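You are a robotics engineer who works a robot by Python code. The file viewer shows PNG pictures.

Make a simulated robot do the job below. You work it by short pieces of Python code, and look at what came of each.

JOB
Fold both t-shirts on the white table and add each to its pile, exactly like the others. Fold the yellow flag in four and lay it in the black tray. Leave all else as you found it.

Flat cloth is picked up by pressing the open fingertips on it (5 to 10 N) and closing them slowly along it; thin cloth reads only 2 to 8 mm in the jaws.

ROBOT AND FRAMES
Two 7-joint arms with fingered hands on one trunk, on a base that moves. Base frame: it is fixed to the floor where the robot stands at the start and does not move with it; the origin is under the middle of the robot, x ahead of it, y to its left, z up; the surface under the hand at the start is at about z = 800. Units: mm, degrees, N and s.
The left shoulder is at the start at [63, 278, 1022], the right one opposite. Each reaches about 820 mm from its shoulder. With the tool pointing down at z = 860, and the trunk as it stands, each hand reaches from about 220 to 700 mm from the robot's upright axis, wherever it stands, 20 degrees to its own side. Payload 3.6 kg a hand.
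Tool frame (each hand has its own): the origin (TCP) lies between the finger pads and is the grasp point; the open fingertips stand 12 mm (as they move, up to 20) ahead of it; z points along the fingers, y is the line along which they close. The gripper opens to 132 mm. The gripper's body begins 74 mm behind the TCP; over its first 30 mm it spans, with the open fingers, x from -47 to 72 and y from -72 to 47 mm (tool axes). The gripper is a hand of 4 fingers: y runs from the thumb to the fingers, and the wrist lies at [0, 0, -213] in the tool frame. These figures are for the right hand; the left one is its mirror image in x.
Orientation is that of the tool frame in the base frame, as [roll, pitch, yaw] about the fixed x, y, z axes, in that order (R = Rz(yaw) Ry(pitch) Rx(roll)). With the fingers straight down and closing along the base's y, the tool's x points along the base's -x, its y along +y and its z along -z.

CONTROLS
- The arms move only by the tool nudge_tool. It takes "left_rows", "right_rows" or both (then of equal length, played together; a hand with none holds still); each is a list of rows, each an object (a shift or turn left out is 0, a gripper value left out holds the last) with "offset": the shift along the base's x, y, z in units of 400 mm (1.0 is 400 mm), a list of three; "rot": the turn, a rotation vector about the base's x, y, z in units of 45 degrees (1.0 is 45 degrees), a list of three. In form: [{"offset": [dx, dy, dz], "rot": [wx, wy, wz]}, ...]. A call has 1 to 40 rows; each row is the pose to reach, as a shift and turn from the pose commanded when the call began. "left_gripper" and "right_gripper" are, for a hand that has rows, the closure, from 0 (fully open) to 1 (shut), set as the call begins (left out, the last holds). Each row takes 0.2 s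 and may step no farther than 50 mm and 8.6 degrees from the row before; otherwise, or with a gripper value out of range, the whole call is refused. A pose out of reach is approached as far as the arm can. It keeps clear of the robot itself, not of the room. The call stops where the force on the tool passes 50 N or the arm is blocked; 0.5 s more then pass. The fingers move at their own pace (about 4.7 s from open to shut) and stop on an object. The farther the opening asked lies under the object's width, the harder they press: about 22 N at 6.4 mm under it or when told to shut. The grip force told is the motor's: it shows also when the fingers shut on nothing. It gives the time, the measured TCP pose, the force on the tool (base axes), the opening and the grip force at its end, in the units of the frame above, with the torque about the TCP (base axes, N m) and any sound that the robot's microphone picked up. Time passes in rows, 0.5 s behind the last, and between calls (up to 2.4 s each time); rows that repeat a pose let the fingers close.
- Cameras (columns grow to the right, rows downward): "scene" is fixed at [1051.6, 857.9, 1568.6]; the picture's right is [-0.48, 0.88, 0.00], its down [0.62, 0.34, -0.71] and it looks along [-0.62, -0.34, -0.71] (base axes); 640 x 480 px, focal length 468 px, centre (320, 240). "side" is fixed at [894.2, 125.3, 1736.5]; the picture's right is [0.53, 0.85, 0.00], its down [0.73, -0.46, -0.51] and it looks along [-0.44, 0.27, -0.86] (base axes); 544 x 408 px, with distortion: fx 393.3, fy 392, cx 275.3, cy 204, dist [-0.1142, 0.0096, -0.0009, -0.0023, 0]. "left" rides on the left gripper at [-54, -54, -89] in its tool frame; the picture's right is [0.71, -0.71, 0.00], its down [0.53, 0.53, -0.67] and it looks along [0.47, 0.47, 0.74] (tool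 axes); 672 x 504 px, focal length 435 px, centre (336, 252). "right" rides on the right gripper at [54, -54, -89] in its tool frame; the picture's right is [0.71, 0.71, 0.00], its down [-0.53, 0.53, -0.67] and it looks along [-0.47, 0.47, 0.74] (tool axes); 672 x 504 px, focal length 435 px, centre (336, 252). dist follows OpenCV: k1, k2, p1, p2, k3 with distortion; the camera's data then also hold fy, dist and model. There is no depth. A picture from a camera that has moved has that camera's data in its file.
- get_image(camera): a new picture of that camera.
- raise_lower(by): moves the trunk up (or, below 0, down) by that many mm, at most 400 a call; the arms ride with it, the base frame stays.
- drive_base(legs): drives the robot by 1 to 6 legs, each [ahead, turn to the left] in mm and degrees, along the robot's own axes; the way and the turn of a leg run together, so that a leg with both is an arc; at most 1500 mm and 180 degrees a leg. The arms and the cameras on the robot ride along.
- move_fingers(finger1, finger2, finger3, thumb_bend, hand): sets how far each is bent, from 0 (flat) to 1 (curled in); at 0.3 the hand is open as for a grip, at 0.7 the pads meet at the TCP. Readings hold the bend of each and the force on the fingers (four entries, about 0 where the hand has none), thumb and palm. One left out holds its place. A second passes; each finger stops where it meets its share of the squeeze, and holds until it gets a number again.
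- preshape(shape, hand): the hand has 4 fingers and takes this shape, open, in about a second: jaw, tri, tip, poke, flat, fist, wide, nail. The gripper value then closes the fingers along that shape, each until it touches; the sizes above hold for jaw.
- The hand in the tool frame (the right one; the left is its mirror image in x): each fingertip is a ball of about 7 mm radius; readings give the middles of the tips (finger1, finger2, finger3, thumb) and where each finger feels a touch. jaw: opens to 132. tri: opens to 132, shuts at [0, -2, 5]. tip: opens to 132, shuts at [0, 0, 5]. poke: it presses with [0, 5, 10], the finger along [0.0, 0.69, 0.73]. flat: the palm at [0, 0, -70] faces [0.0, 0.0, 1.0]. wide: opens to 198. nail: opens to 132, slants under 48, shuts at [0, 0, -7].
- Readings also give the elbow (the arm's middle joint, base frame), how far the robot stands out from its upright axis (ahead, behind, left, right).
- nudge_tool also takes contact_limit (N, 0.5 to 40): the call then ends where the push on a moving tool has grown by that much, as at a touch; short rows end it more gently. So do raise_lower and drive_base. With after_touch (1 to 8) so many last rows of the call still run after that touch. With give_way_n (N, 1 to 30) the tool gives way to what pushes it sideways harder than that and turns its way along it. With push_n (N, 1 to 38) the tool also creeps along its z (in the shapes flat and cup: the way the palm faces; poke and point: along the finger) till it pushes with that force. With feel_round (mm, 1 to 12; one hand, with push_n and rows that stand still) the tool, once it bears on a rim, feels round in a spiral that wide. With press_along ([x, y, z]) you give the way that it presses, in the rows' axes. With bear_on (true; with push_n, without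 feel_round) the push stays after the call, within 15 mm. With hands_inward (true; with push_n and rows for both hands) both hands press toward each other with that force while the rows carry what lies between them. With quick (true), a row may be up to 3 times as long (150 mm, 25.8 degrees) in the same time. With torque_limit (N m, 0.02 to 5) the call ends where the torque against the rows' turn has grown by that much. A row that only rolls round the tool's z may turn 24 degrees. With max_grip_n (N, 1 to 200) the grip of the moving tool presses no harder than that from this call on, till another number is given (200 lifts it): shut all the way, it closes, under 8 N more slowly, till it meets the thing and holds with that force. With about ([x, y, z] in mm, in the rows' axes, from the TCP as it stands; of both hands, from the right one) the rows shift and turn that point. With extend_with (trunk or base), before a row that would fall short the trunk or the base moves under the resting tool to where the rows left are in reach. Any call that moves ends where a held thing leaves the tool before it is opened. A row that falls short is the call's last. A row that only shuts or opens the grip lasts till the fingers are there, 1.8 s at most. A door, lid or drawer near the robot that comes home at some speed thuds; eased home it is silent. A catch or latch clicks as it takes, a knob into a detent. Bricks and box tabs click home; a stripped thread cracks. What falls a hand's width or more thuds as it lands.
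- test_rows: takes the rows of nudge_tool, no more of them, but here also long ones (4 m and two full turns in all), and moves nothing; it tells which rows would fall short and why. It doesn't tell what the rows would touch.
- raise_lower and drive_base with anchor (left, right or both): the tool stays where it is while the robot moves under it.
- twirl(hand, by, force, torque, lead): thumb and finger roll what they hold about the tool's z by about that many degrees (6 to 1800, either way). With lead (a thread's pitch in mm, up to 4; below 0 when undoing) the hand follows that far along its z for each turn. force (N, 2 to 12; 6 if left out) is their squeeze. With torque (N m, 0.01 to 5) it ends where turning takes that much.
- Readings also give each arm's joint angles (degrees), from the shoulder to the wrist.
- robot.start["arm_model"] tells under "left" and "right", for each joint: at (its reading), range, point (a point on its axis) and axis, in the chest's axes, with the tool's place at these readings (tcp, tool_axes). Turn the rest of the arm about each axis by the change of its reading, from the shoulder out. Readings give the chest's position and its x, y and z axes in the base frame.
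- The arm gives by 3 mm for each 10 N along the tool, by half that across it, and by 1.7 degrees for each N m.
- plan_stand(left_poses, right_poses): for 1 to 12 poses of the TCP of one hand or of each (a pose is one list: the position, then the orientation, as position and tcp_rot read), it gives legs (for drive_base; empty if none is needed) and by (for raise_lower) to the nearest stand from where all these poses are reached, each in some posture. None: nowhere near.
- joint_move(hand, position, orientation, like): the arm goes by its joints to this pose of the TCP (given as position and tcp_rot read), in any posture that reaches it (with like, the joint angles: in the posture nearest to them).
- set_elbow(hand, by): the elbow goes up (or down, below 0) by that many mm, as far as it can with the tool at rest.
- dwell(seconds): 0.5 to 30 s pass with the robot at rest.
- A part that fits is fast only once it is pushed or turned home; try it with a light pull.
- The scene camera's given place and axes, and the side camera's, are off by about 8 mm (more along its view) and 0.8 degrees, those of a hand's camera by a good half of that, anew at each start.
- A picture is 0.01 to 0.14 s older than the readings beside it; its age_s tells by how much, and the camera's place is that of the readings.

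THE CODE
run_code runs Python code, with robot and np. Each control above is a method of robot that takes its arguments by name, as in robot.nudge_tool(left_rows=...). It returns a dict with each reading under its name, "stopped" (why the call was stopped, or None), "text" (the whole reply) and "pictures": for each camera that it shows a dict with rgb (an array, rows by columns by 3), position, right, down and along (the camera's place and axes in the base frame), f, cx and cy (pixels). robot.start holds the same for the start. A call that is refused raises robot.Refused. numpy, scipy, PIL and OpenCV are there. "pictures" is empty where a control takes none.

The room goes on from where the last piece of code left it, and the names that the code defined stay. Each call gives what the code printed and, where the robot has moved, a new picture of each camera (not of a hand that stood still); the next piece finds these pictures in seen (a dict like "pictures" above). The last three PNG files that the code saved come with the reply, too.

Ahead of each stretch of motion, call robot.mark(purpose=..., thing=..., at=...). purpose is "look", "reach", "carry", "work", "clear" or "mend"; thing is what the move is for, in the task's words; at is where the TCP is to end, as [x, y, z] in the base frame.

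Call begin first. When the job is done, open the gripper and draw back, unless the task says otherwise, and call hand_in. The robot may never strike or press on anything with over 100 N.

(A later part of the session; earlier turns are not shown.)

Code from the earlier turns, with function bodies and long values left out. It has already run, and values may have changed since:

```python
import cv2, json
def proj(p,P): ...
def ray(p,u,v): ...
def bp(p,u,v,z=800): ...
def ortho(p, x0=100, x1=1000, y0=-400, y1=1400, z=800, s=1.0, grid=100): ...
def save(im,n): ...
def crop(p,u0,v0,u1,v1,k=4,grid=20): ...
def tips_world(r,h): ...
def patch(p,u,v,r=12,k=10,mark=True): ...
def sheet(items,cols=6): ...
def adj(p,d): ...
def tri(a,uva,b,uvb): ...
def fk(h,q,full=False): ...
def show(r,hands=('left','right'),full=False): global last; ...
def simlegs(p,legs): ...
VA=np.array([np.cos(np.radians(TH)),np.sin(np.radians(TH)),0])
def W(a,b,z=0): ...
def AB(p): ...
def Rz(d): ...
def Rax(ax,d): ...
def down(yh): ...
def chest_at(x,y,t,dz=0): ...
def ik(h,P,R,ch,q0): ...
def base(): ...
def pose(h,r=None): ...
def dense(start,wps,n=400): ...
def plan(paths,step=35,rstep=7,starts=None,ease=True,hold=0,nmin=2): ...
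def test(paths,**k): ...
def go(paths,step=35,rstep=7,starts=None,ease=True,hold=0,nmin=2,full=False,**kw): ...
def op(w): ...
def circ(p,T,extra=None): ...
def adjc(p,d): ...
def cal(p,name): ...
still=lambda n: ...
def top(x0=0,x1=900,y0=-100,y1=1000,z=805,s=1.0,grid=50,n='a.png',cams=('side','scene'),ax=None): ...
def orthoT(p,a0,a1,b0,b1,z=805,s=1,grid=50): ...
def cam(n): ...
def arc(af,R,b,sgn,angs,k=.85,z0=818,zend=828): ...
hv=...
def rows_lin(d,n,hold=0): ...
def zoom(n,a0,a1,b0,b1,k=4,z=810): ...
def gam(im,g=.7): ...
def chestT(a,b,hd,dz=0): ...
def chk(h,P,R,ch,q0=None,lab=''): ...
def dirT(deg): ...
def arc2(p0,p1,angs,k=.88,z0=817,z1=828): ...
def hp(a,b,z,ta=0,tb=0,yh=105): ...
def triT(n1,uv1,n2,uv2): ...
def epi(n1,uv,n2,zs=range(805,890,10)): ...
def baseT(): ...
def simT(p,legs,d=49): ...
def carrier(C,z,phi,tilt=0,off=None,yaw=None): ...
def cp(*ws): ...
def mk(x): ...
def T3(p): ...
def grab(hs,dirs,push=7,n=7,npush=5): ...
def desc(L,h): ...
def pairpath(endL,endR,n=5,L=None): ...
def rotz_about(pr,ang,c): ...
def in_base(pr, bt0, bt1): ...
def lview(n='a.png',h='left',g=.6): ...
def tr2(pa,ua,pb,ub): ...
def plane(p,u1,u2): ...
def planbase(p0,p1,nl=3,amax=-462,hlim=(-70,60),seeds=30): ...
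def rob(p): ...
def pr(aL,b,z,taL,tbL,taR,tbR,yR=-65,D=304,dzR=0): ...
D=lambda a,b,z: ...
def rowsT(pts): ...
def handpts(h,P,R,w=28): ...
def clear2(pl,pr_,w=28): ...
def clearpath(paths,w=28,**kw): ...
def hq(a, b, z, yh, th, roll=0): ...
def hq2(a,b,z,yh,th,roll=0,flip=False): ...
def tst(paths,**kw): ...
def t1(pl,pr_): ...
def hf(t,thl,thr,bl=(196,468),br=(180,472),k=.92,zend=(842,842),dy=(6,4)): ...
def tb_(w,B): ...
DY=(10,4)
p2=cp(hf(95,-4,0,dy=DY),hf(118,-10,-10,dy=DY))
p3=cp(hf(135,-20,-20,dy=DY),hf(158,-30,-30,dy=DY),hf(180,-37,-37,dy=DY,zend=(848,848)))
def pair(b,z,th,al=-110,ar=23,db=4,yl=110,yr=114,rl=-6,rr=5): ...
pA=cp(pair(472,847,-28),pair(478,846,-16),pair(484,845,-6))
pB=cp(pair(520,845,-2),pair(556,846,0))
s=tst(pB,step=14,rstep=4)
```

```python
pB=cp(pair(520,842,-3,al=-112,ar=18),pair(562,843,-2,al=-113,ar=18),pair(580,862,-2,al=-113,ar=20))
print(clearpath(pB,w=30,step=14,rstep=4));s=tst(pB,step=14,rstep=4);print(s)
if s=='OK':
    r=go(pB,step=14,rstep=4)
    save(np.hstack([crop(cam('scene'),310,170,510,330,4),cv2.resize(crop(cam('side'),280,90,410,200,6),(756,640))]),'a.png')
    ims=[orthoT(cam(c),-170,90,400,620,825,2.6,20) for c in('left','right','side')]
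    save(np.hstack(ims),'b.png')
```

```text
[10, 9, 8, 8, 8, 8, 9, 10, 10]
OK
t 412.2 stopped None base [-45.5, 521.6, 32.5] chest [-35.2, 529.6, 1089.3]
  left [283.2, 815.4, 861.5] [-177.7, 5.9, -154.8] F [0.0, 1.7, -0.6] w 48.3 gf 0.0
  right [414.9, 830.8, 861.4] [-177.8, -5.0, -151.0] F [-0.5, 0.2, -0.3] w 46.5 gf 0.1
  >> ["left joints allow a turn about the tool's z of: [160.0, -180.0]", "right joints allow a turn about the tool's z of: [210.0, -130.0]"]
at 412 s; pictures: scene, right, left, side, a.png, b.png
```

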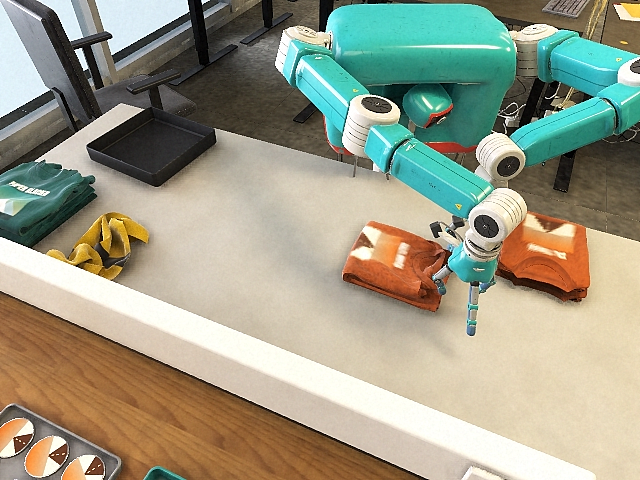

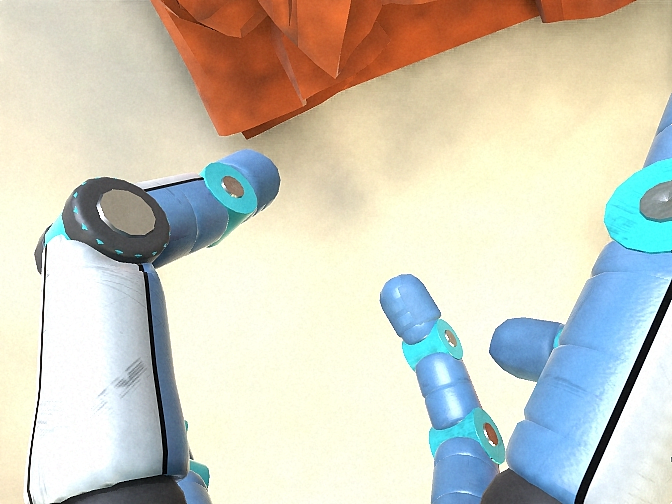

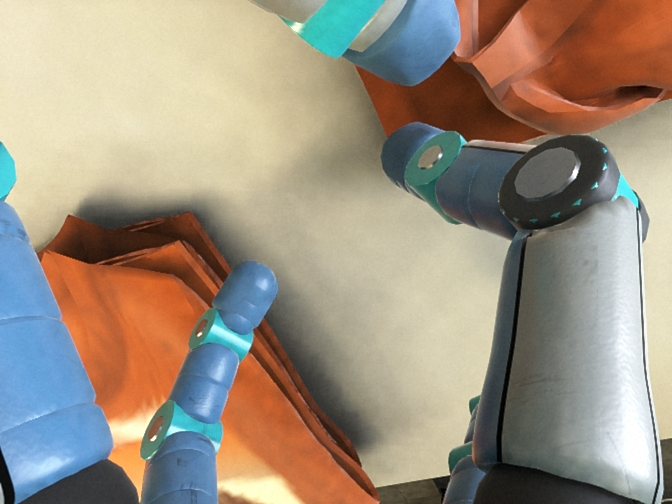

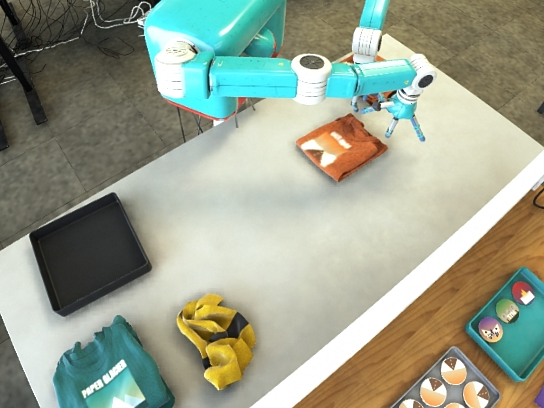

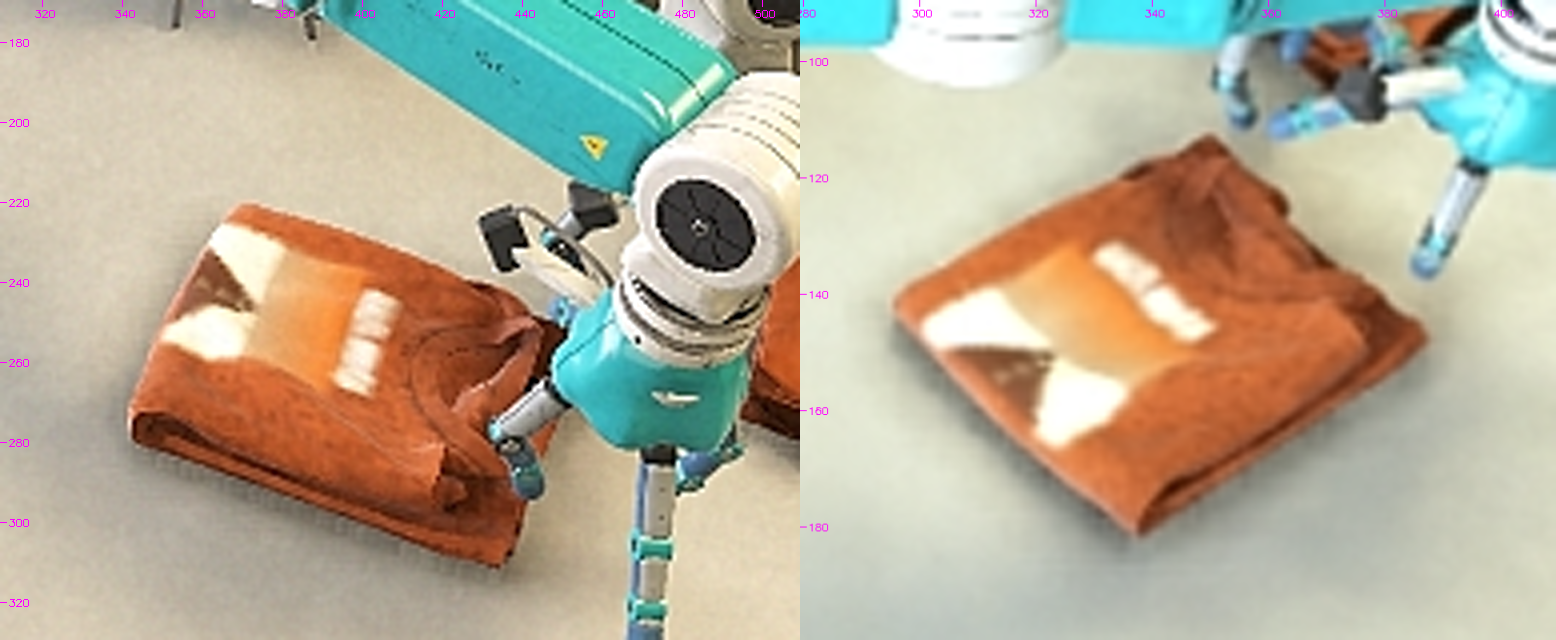

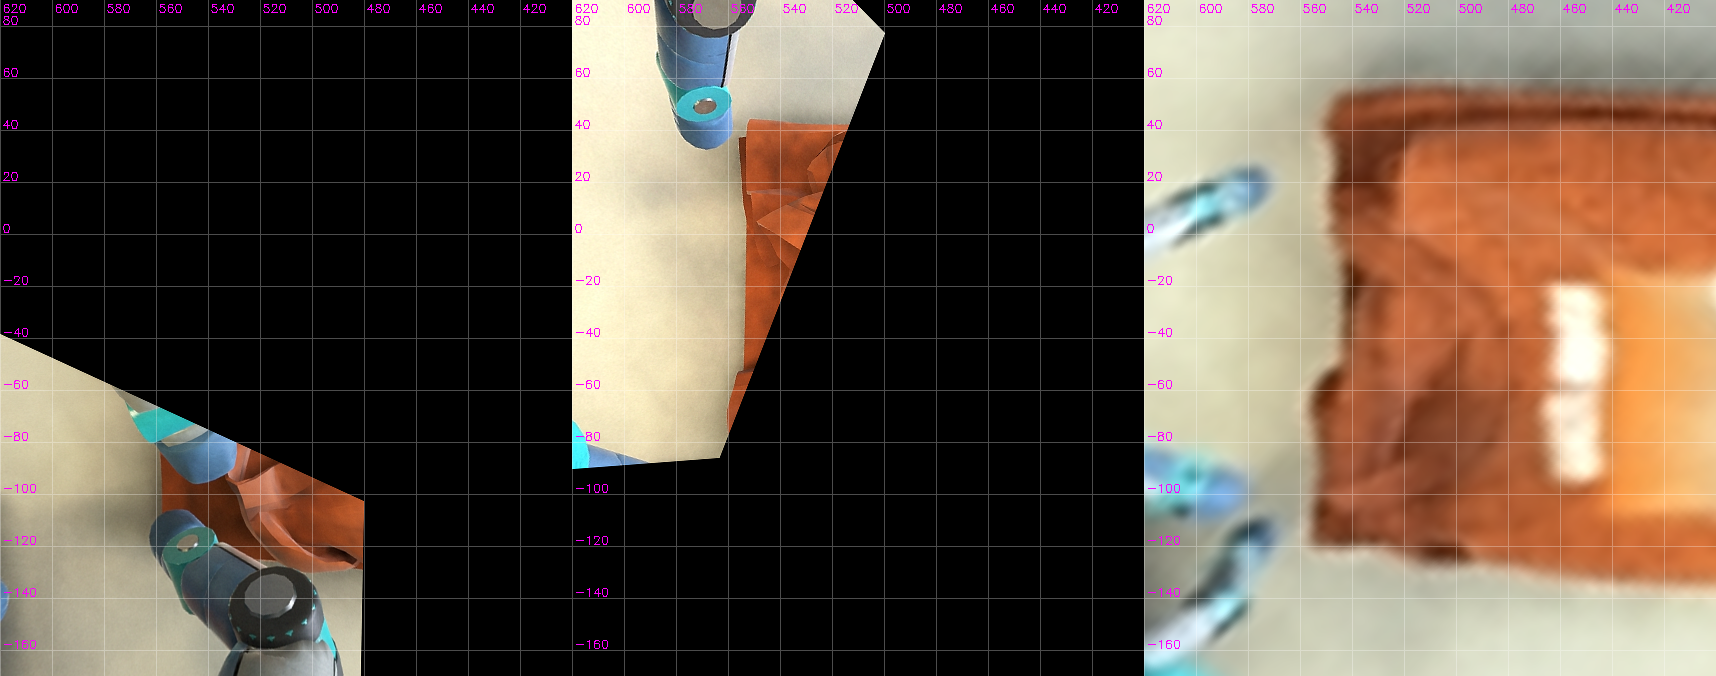

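```python
for yl,yr,db in[(106,110,-4),(104,110,-8),(108,112,0),(100,108,-10),(110,114,4)]:
    print(yl,yr,db,[clear2(hq(-111,536,820,yl,0,-6),hq(18,536+db,820,yr,0,5),w) for w in(36,14)])
w1={'left':hq(-111,545,866,106,0,-6),'right':hq(18,541,866,110,0,5)}
w2={'left':hq(-111,536,850,106,0,-6),'right':hq(18,533,850,110,0,5)}
w3={'left':hq(-111,536,825,106,0,-6),'right':hq(18,533,825,110,0,5)}
pC=cp(w1,w2,w3);print(clearpath(pC,w=36,step=14,rstep=4));s=tst(pC,step=14,rstep=4);print(s)
if s=='OK':
    robot.mark(purpose='reach',thing='orange t-shirt',at=W(18,533,820).tolist())
    r=go(pC,step=14,rstep=4,left_gripper=op(58),right_gripper=op(58))
    print([T3(t).round() for t in tips_world(last,'left')],[T3(t).round() for t in tips_world(last,'right')])
    hv('b.png',z=818)
```

```text
106 110 -4 [6, 6]
104 110 -8 [7, 9]
108 112 0 [7, 7]
100 108 -10 [8, 8]
110 114 4 [7, 7]
[9, 8, 7, 6, 6, 6, 6, 6]
OK
t 414.3 stopped None base [-45.5, 521.6, 32.5] chest [-35.4, 529.4, 1090.7]
  left [289.1, 772.2, 825.7] [179.8, 6.0, -159.0] F [0.2, 2.1, -0.1] w 59.7 gf 0.1
  right [417.5, 780.7, 825.5] [-179.9, -5.2, -154.9] F [-0.6, 0.2, 1.0] w 57.6 gf 0.0
  >> ["left joints allow a turn about the tool's z of: [160.0, -180.0]", "right joints allow a turn about the tool's z of: [200.0, -140.0]"]
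[array([-20., 562., 845.]), array([-121.,  571.,  821.]), array([-198.,  512.,  822.]), array([-100.,  502.,  820.])] [array([-71., 501., 844.]), array([  4., 566., 820.]), array([109., 566., 825.]), array([ 30., 498., 821.])]
at 414 s; pictures: scene, right, left, side, b.png
```

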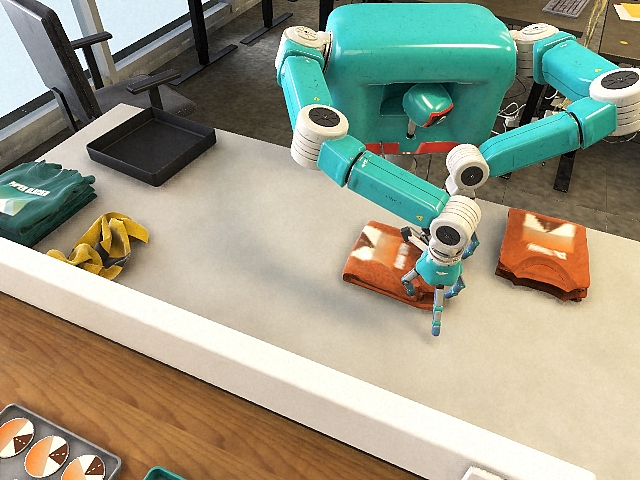

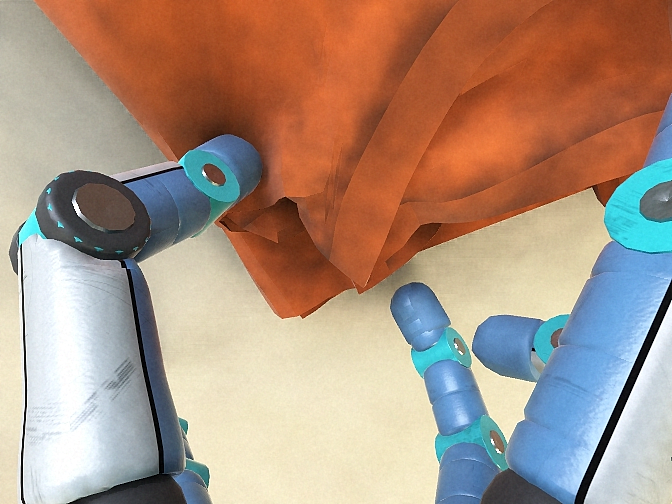

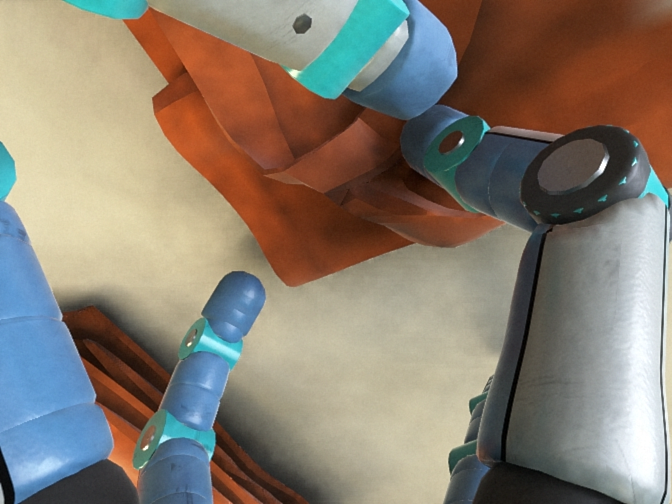

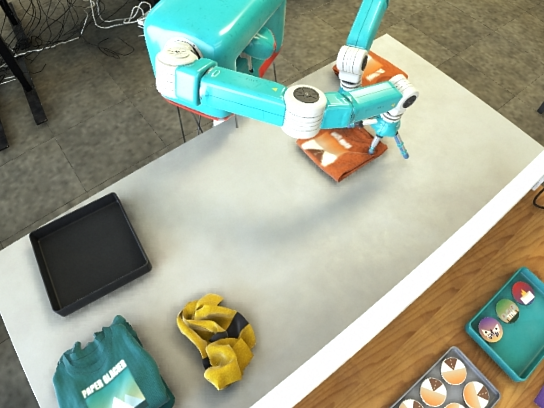

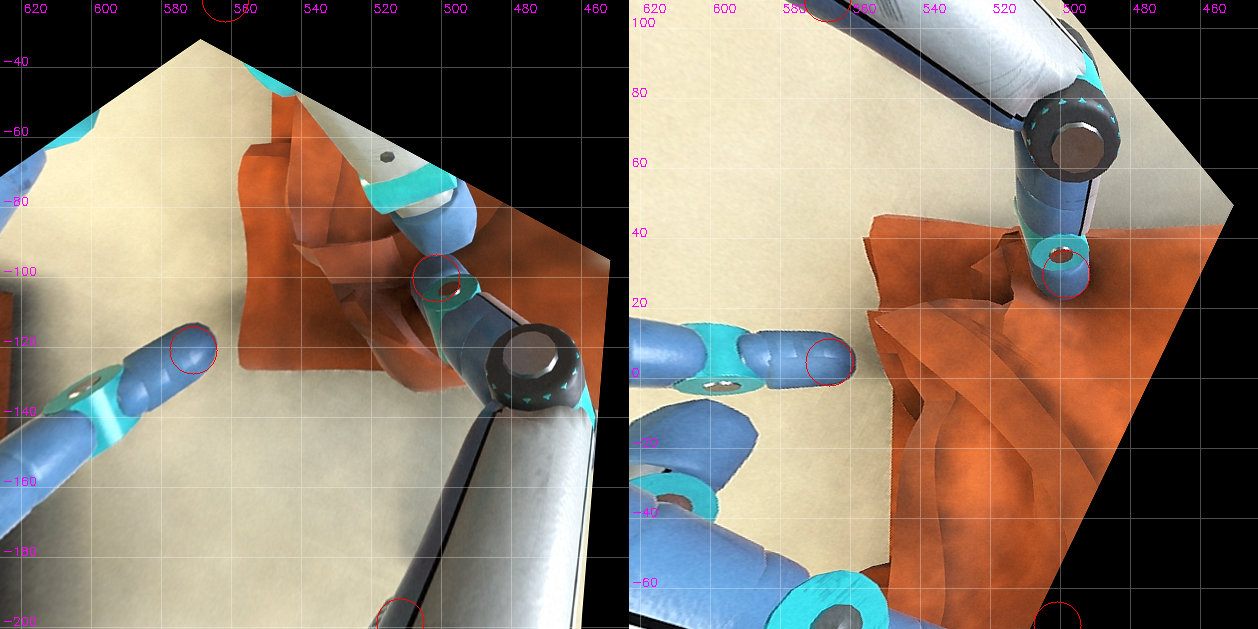

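```python
r=show(robot.nudge_tool(left_rows=still(7),right_rows=still(7),push_n=7))
print([T3(pose(h)[0]) for h in('left','right')])
r=show(robot.nudge_tool(left_rows=rows_lin(dirT(280)*13,9,2),right_rows=rows_lin(dirT(282)*13,9,2),left_gripper=1,right_gripper=1),full=True)
print([T3(pose(h)[0]) for h in('left','right')])
hv('b.png',z=818)
```

```text
t 415.9 stopped None base [-45.5, 521.6, 32.5] chest [-36.5, 528.8, 1090.9]
  left [289.9, 770.8, 820.0] [-179.5, 6.2, -159.1] F [-0.7, 1.6, 7.9] w 57.6 gf 0.1
  right [417.1, 780.3, 821.1] [-179.8, -5.0, -155.0] F [-0.5, -0.1, 7.7] w 57.0 gf 0.0
[array([-110. ,  534.7,  820. ]), array([ 17.5, 532.9, 821.1])]
t 418.6 stopped None base [-45.5, 521.6, 32.5] chest [-36.1, 529.0, 1090.8]
  left [293.0, 759.1, 819.2] [-179.9, 6.2, -159.0] F [0.7, 0.4, 6.5] w 2.4 gf 0.1
    tips [[-95.8, -0.2, -8.9], [0.1, 10.9, 7.7], [96.8, -0.1, -8.1], [0.1, -9.6, 5.5]] bend [0.05, 0.67, 0.05, 0.69] ff [0.0, 0.1, 0.0, 0.0, 0.0, 0.1] 
    q [98.5, 27.2, -96.3, 100.2, -92.3, 65.5, -8.3] elbow [106.0, 961.1, 1145.1]
  right [420.4, 769.0, 821.3] [179.9, -5.0, -155.0] F [-0.4, 1.5, 7.0] w 7.2 gf 4.3
    tips [[95.6, -0.2, -9.4], [-0.2, 6.9, 8.7], [-96.3, 0.1, -8.7], [0.2, -17.1, 4.3]] bend [0.05, 0.68, 0.05, 0.63] ff [0.0, 0.1, 0.1, 0.0, 0.1, 0.0] 
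    q [89.2, 20.7, -83.7, 60.6, 97.7, -81.1, -26.3] elbow [405.9, 493.1, 1088.1]
[array([-108. ,  522.8,  819.2]), array([ 19.8, 521.3, 821.3])]
at 419 s; pictures: scene, right, left, side, b.png
```

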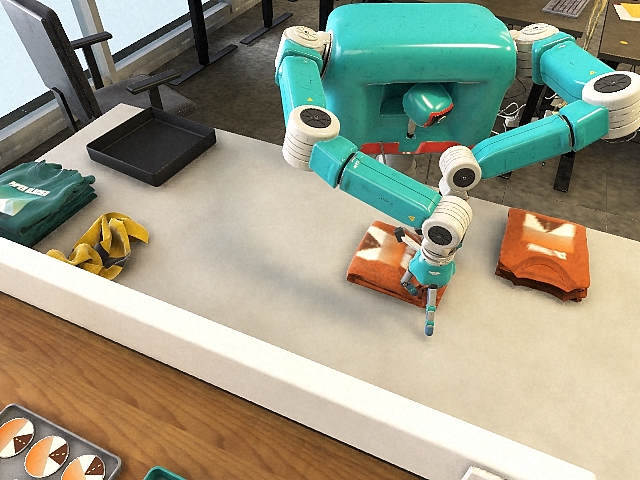

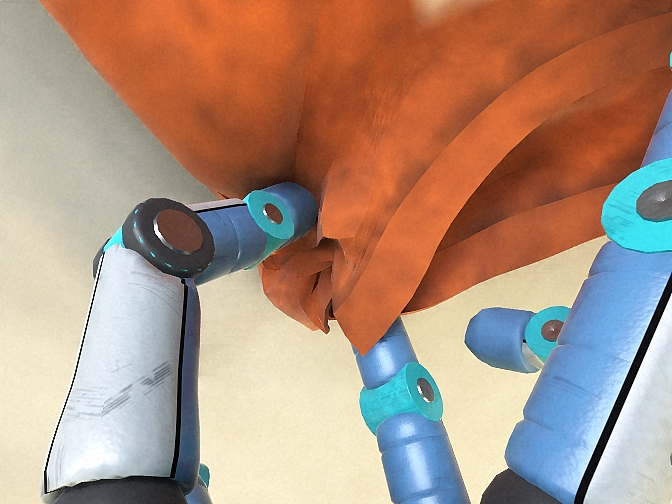

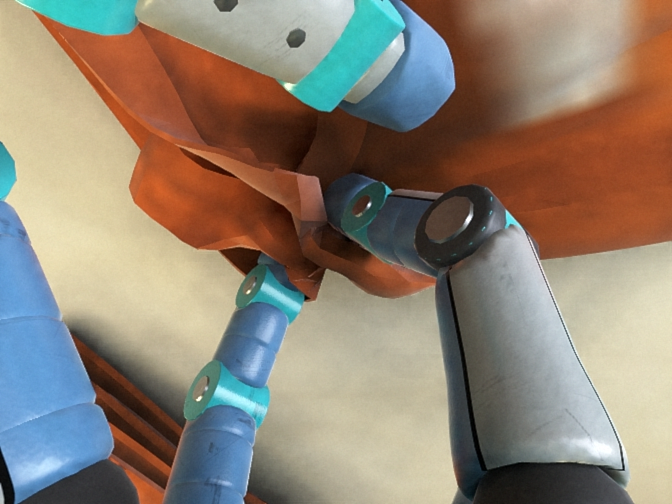

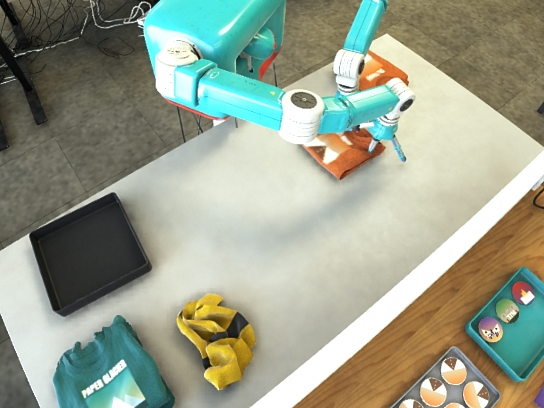

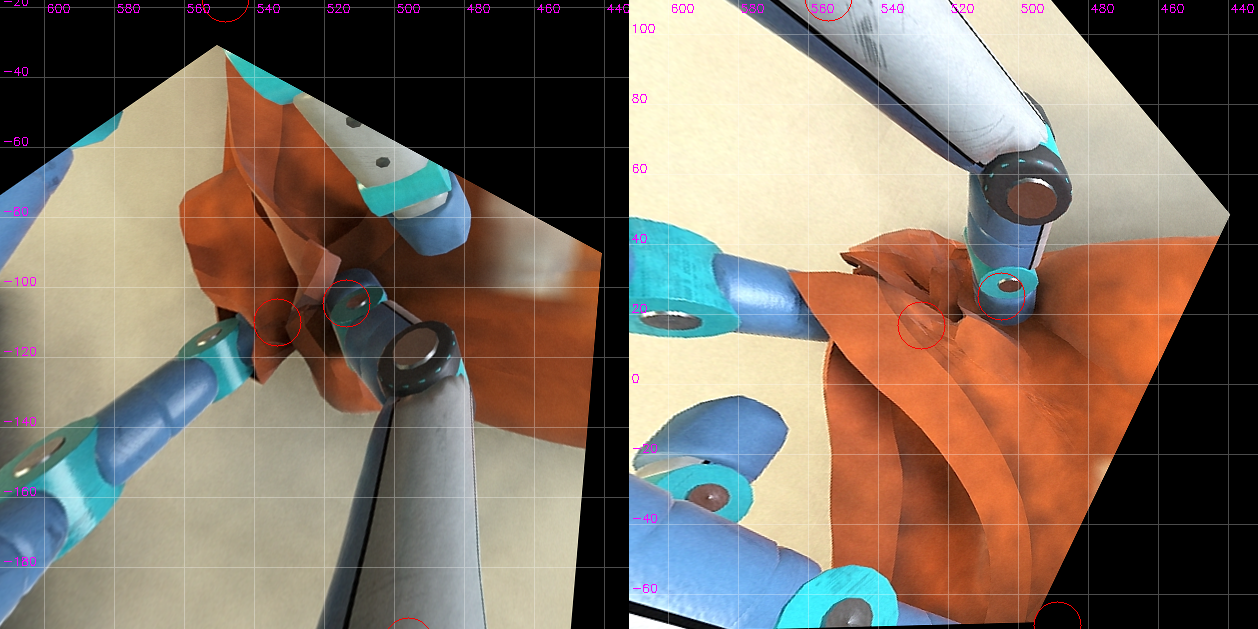

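```python
r=show(robot.nudge_tool(left_rows=still(2),right_rows=still(2)),full=True)
print([T3(pose(h)[0]) for h in('left','right')])
```

```text
t 420.7 stopped None base [-45.5, 521.6, 32.5] chest [-36.0, 529.2, 1090.8]
  left [293.1, 759.1, 819.0] [179.9, 6.0, -159.0] F [0.5, 2.2, 5.5] w 0.0 gf 21.9
    tips [[-81.8, 0.9, 1.0], [-0.4, 7.0, 8.3], [77.5, -0.4, 2.1], [-0.6, -7.0, 3.4]] bend [0.21, 0.68, 0.25, 0.68] ff [0.1, 0.1, 1.1, 0.1, 0.0, 0.0] 
    q [98.6, 27.0, -96.3, 99.9, -92.0, 65.8, -8.4] elbow [107.1, 960.0, 1144.0]
  right [420.5, 768.7, 820.2] [179.8, -5.1, -155.0] F [-0.6, 0.7, 4.6] w 6.9 gf 22.1
    tips [[77.7, 0.7, 3.1], [-0.1, 2.7, 7.0], [-76.1, 0.6, 3.9], [0.3, -13.1, 2.3]] bend [0.25, 0.71, 0.26, 0.64] ff [0.0, 0.1, 0.1, 0.0, 0.0, 0.1] 
    q [89.1, 20.7, -83.7, 60.6, 97.7, -81.0, -26.3] elbow [405.9, 493.1, 1088.1]
[array([-107.9,  522.8,  819. ]), array([ 19.9, 521. , 820.2])]
at 421 s; pictures: scene, side
```

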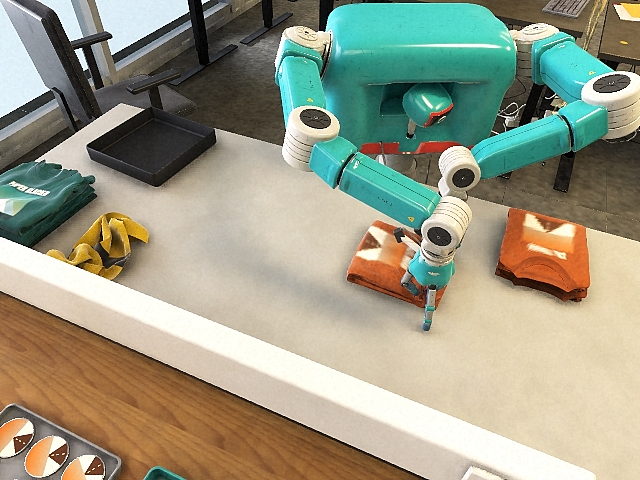

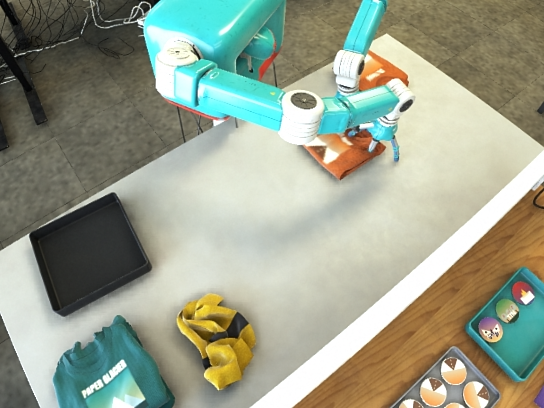

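```python
REF={h:pose(h) for h in('left','right')};C0=(REF['left'][0]+REF['right'][0])/2;PH0=89.2
def rig(a,b,z,phi,tilt,spread=0):
    Rz=Rax([0,0,1],phi-PH0);Rt=Rax(dirT(phi-90),tilt);c=W(a,b,z);out={}
    for h,s in(('left',1),('right',-1)):
        out[h]=(c+Rt@Rz@(REF[h][0]-C0)+s*spread*dirT(phi+90),Rt@Rz@REF[h][1])
    return out
w=rig(0,0,0,0,20);print(T3(C0),w['left'][1][:,2]@VA)
B0=baseT();B1=(-600,570,25)
st=rig(-255,732,1075,1,18);stb={h:in_base(st[h],B1,B0) for h in st};print([T3(stb[h][0]) for h in stb])
pL=cp(rig(-44,516,870,89,4),rig(-46,492,960,88,10),rig(-55,470,1045,75,14),rig(-90,475,1072,38,17),stb)
print(tst(pL,step=30,rstep=6))
for w in(rig(-255,732,1020,1,18),rig(-200,732,960,1,12),rig(-125,732,868,1,0),rig(-100,732,880,1,0)):
    print(t1(in_base(w['left'],B1,B0),in_base(w['right'],B1,B0)))
planbase(B0,B1,2,amax=-463,hlim=(-45,100),seeds=8);planbase(B0,B1,3,amax=-463,hlim=(-45,70),seeds=12)
```

```text
[-44.  521.9 819.6] 0.3699427376373936
[array([-131.9,  556.4, 1074.4]), array([-124.7,  428.8, 1075.6])]
OK
OK
OK
OK
OK
4224 [[-1165.0, 77.0], [1340.0, -58.0]] [[-854.0, -694.0, 104.0], [-570.0, 559.0, 46.0]]
4224 [[-1165.0, 77.0], [1340.0, -58.0]] [[-854.0, -694.0, 104.0], [-570.0, 559.0, 46.0]]
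4224 [[-1165.0, 77.0], [1340.0, -58.0]] [[-854.0, -694.0, 104.0], [-570.0, 559.0, 46.0]]
6862 [[-10.0, -93.0], [-234.0, 68.0]] [[-452.0, 386.0, -65.0], [-669.0, 454.0, 3.0]]
996 [[-6.0, -73.0], [-380.0, 1.0], [149.0, 70.0]] [[-462.0, 375.0, -45.0], [-730.0, 644.0, -45.0], [-602.0, 564.0, 25.0]]
996 [[-6.0, -73.0], [-380.0, 1.0], [149.0, 70.0]] [[-462.0, 375.0, -45.0], [-730.0, 644.0, -45.0], [-602.0, 564.0, 25.0]]
996 [[-6.0, -73.0], [-380.0, 1.0], [149.0, 70.0]] [[-462.0, 375.0, -45.0], [-730.0, 644.0, -45.0], [-602.0, 564.0, 25.0]]
996 [[-6.0, -73.0], [-380.0, 1.0], [149.0, 70.0]] [[-462.0, 375.0, -45.0], [-730.0, 644.0, -45.0], [-602.0, 564.0, 25.0]]
at 421 s; pictures: scene, side
```

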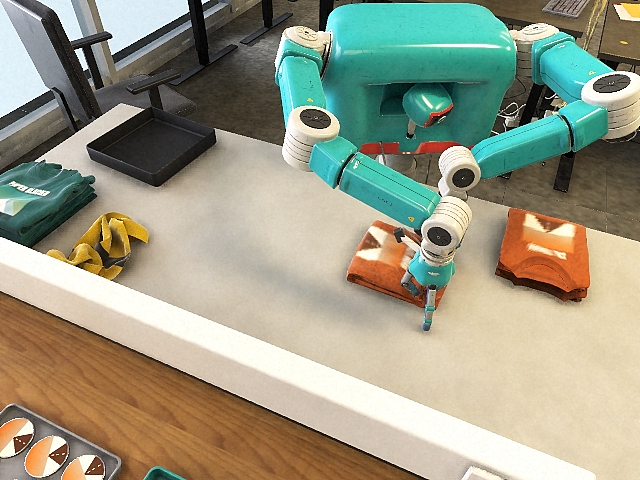

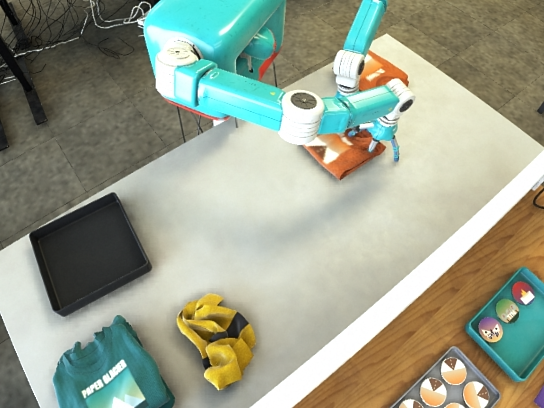

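```python
ps=cam('scene')
for uv in[(500,178),(560,190),(597,130),(300,121),(340,127),(550,120)]: print(uv,T3(bp(ps,*uv,0)).round())
for legs in([[-60,-70],[-330,0],[150,68]],[[-70,-66],[-350,0],[175,64]]):
    p=B0
    for l in legs: p=simT(p,[l]);print(p.round(),end=' ')
    print()
```

```text
(500, 178) [-1641.   659.     0.]
(560, 190) [-1671.   970.     0.]
(597, 130) [-2409.  1143.     0.]
(300, 121) [-1705.  -592.     0.]
(340, 127) [-1748.  -336.     0.]
(550, 120) [-2408.   861.     0.]
[-515.  379.  -43.] [-758.  603.  -43.] [-626.  528.   25.] 
[-527.  376.  -39.] [-800.  594.  -39.] [-641.  524.   25.]
at 421 s; pictures: none, as the robot has not moved
```

```python
robot.mark(purpose='carry',thing='orange t-shirt',at=W(-125,732,868).tolist())
r=go(pL,step=30,rstep=6,full=True)
save(np.hstack([crop(cam('scene'),340,60,560,300,3),cv2.resize(crop(cam('side'),270,0,430,170,4),(678,720))]),'a.png')
print(simT(baseT(),[[-40,-70],[-368,0],[160,68]]))
```

```text
t 425.5 stopped None base [-45.5, 521.6, 32.5] chest [-35.4, 529.5, 1091.5]
  left [266.1, 791.5, 1071.6] [162.4, 11.2, 112.6] F [2.5, 5.6, -1.8] w 0.0 gf 22.0
    tips [[-75.4, 0.5, 4.4], [-0.4, 7.0, 8.3], [75.9, -0.1, 3.5], [-0.6, -7.0, 3.4]] bend [0.28, 0.68, 0.27, 0.68] ff [0.0, 0.1, 0.0, 0.0, 0.1, 0.0] 
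    q [108.2, 51.7, -68.3, 114.2, -79.1, 79.9, -99.2] elbow [6.9, 1024.0, 1238.9]
  right [285.4, 663.1, 1073.9] [162.9, 1.4, 119.4] F [-1.3, -0.1, -1.0] w 6.6 gf 22.0
    tips [[76.9, 0.4, 4.1], [-0.2, 2.1, 7.2], [-74.5, -0.4, 3.5], [0.3, -12.0, 2.0]] bend [0.26, 0.71, 0.28, 0.65] ff [0.0, 0.1, 0.1, 0.0, 0.0, 0.0] 
    q [122.5, 44.9, -76.9, 116.9, 107.5, -87.6, 100.7] elbow [390.0, 397.1, 1296.9]
  >> ["left joints allow a turn about the tool's z of: [70.0, -330.0]", "right joints allow a turn about the tool's z of: [100.0, -270.0]"]
[-625.99419577  549.34366504   25.4       ]
at 426 s; pictures: scene, right, left, side, a.png
```

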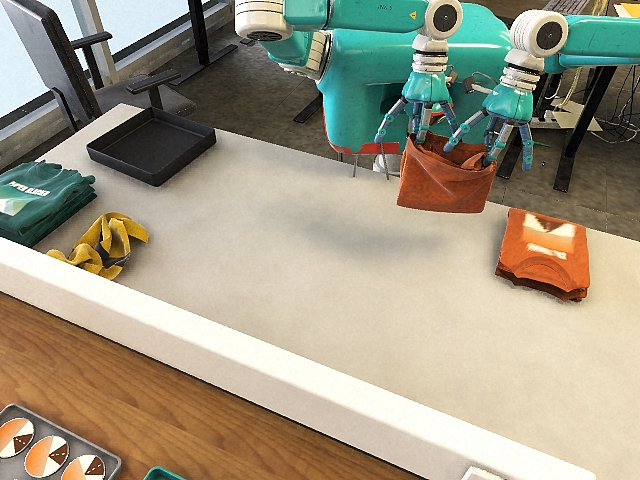

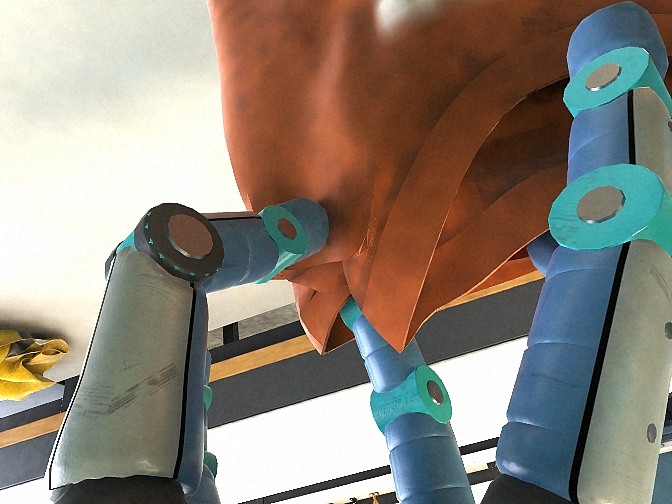

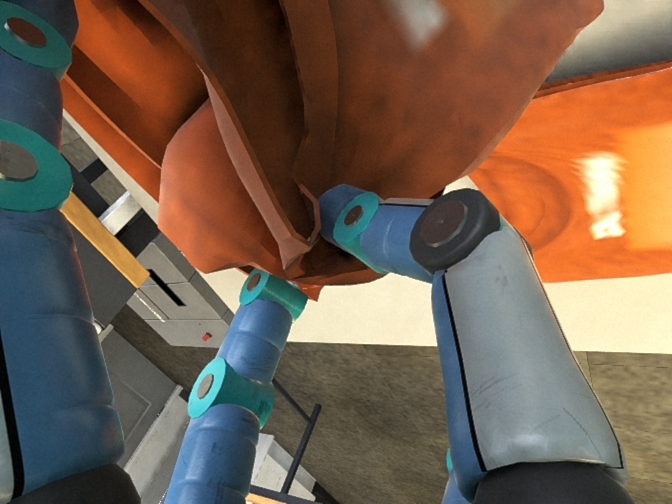

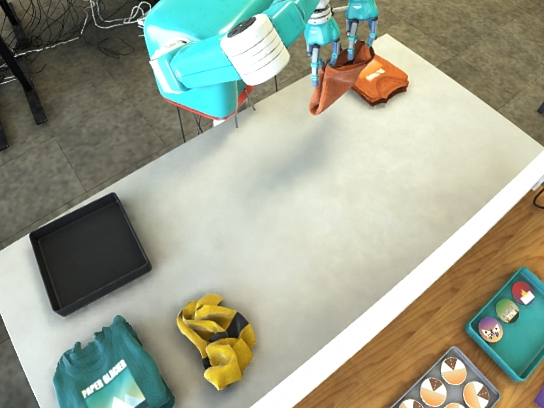

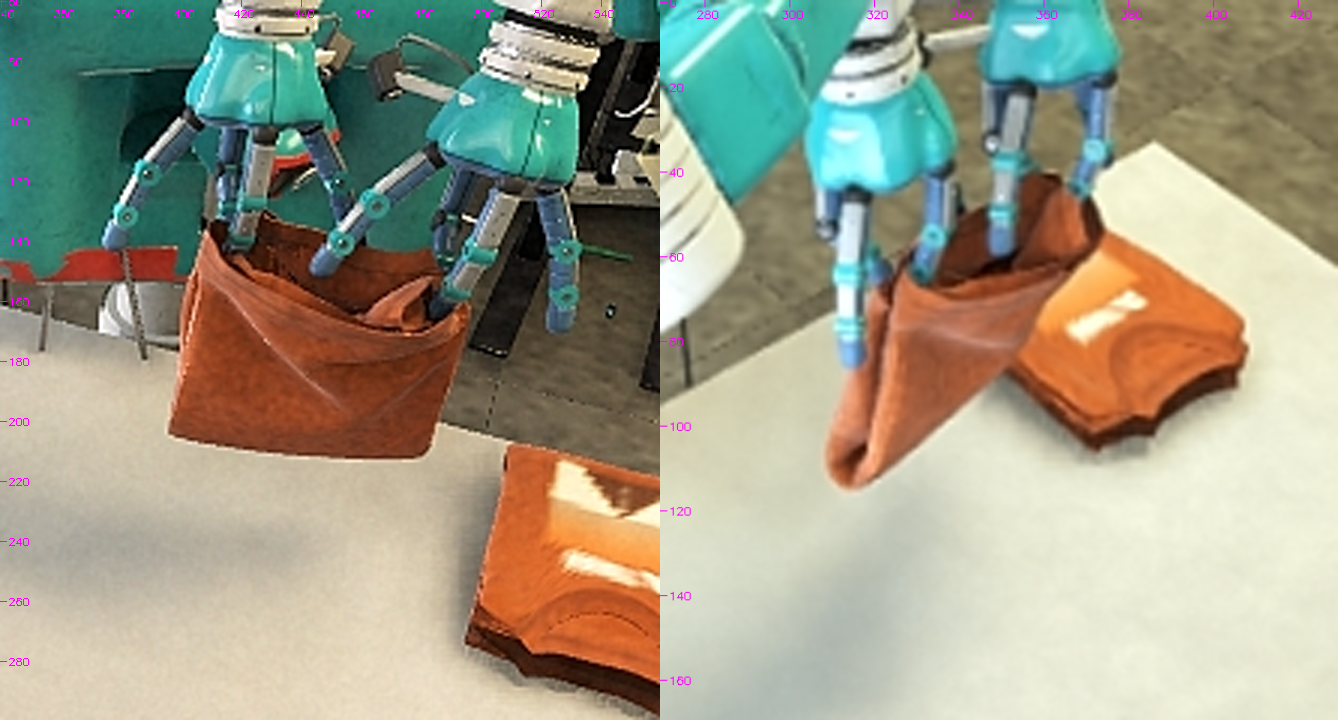

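```python
legs=[[-40,-70],[-385,0],[190,68]];print(simT(baseT(),legs))
r=show(robot.drive_base(legs=legs));print(baseT(),[T3(pose(h)[0]) for h in('left','right')])
save(np.hstack([crop(cam('scene'),440,40,640,320,3),cv2.resize(crop(cam('side'),290,0,430,130,6),(905,840))]),'a.png')
```

```text
[-610.55565104  556.62318445   25.4       ]
t 435.2 stopped None base [-200.3, 728.8, 32.3] chest [-190.7, 733.9, 1091.6]
  left [112.1, 994.7, 1072.3] [162.4, 11.1, 112.4] F [2.6, 5.7, -1.7] w 0.0 gf 21.8
  right [130.6, 866.8, 1074.1] [162.9, 1.5, 119.1] F [-1.7, 0.1, -1.2] w 6.6 gf 21.7
[-602.   536.4   27.2] [array([-267.2,  773.5, 1072.3]), array([-260.1,  644.5, 1074.1])]
at 435 s; pictures: scene, right, left, side, a.png
```

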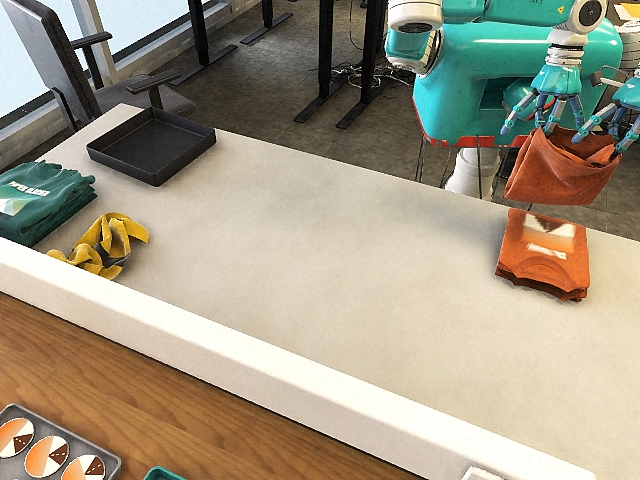

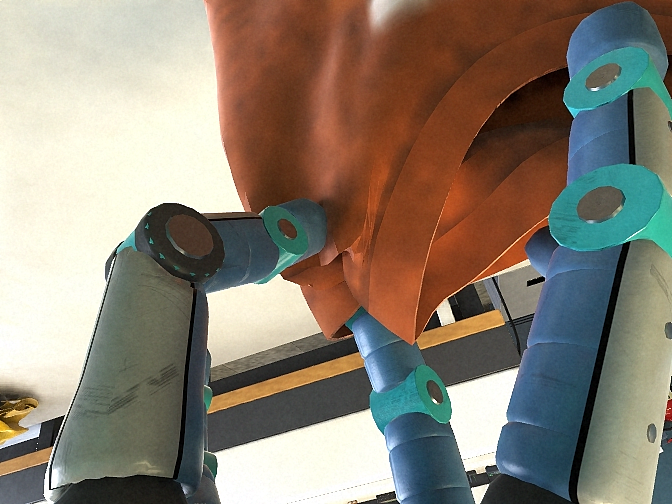

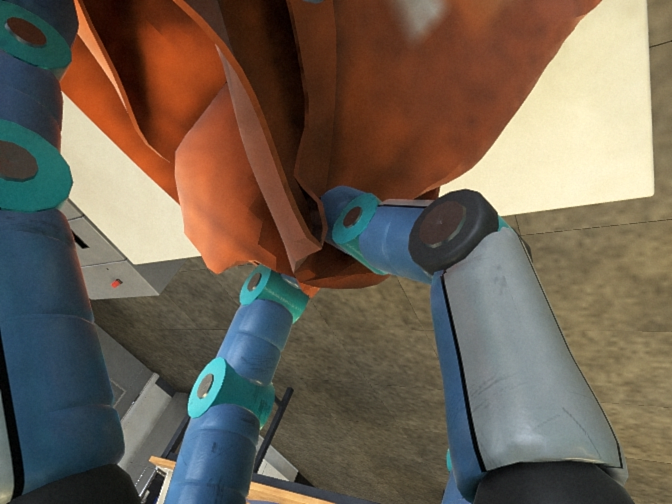

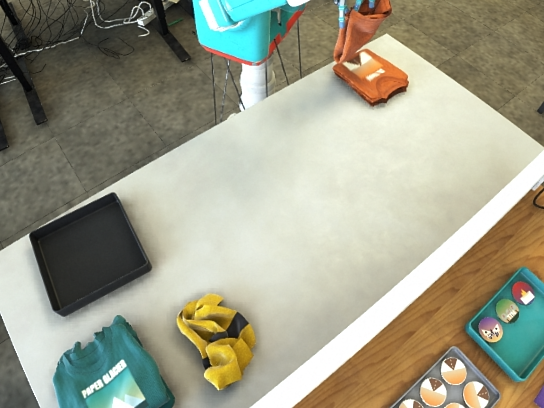

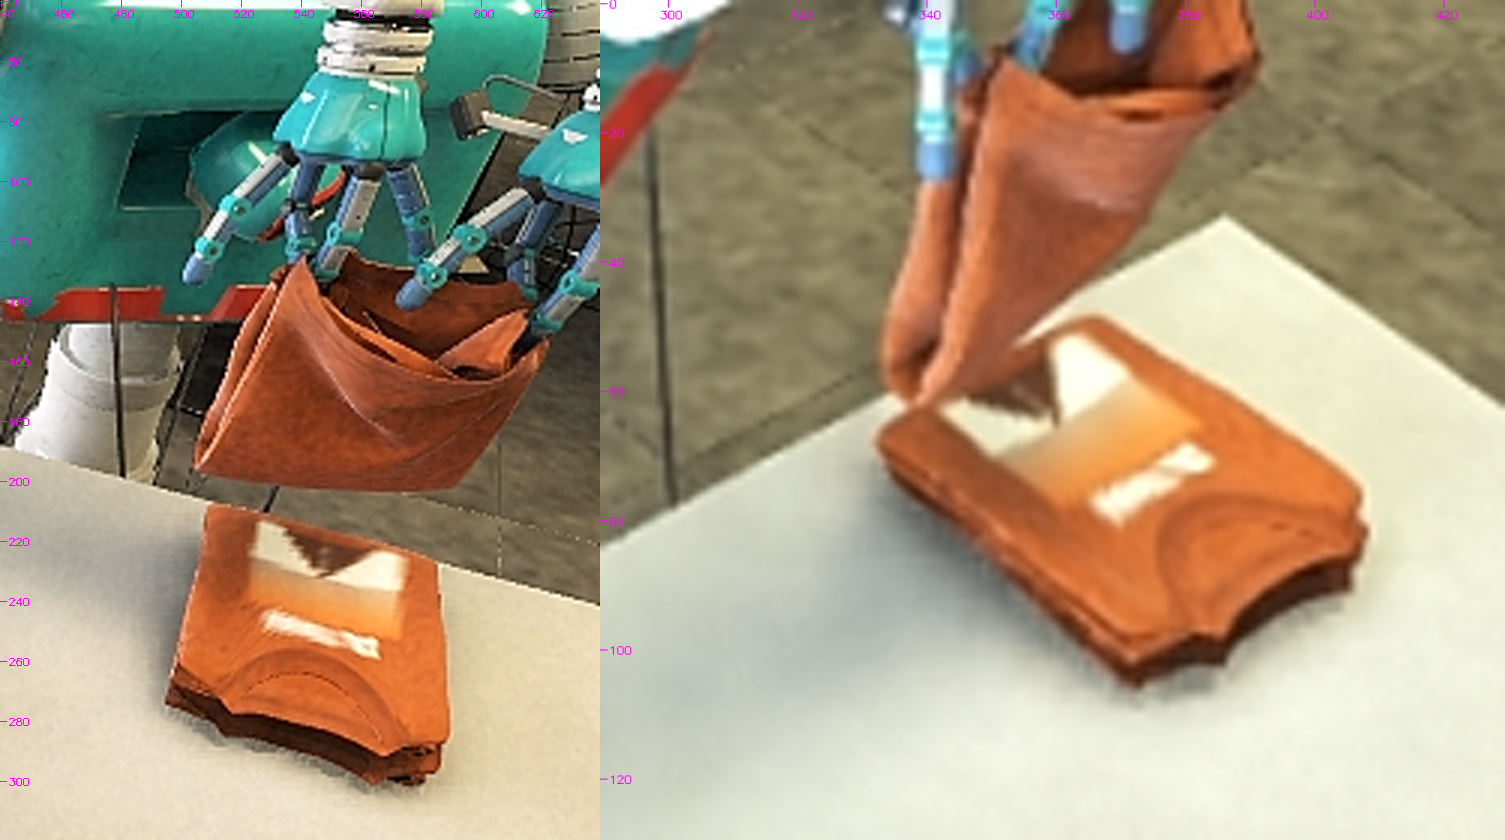

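```python
print('finger',triT('scene',(505,129),'side',(341,24)),[T3(t).round() for t in tips_world(last,'right')])
print('fold R',triT('scene',(504,196),'side',(338,62)))
print('pile near R',triT('scene',(508,209),'side',(333,67)),'near L',triT('scene',(585,227),'side',(366,48)))
print('collar pts',triT('scene',(513,273),'side',(385,98)),triT('scene',(569,291),'side',(405,86)))
print('shoulder',triT('scene',(498,262),'side',(373,98)),triT('scene',(589,284),'side',(407,77)))
ps=cam('scene')
print([T3(bp(ps,592,202,z)).round() for z in(890,900,910)],[T3(bp(ps,504,196,z)).round() for z in(890,900,910)])
```

```text
finger (array([-228.6,  573.1, 1076.6]), np.float64(0.4)) [array([-290.,  715., 1068.]), array([-256.,  646., 1068.]), array([-229.,  577., 1073.]), array([-269.,  641., 1069.])]
fold R (array([-258.2,  618.4,  900.9]), np.float64(1.8))
pile near R (array([-296.1,  640.5,  841.9]), np.float64(5.2)) near L (array([-306.2,  810.6,  839.6]), np.float64(0.9))
collar pts (array([-88.1, 676.9, 842.6]), np.float64(1.0)) (array([-96.6, 788.8, 829.6]), np.float64(5.0))
shoulder (array([-110.2,  644.7,  841.4]), np.float64(2.6)) (array([-118.8,  820.2,  840.2]), np.float64(10.0))
[array([-335.,  804.,  890.]), array([-320.,  801.,  900.]), array([-305.,  797.,  910.])] [array([-272.,  619.,  890.]), array([-258.,  618.,  900.]), array([-244.,  617.,  910.])]
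at 438 s; pictures: none, as the robot has not moved
```

```python
save(np.hstack([crop(cam('scene'),490,150,630,240,6),crop(cam('left'),470,0,672,180,3),crop(cam('side'),325,0,400,90,6)]),'a.png')
ps=cam('scene');pl_=cam('left')
for z in(890,900,910,920,930):
    p=bp(ps,592,202,z);print(z,T3(p).round(),proj(pl_,np.array([p]))[0].round(),proj(cam('side'),np.array([p]))[0].round())
```

```text
890 [-335.  804.  890.] [602.  26.] [362.  33.]
900 [-320.  801.  900.] [567.  36.] [364.  33.]
910 [-305.  797.  910.] [532.  47.] [367.  33.]
920 [-291.  794.  920.] [497.  58.] [370.  33.]
930 [-276.  790.  930.] [461.  68.] [373.  33.]
at 438 s; pictures: a.png
```

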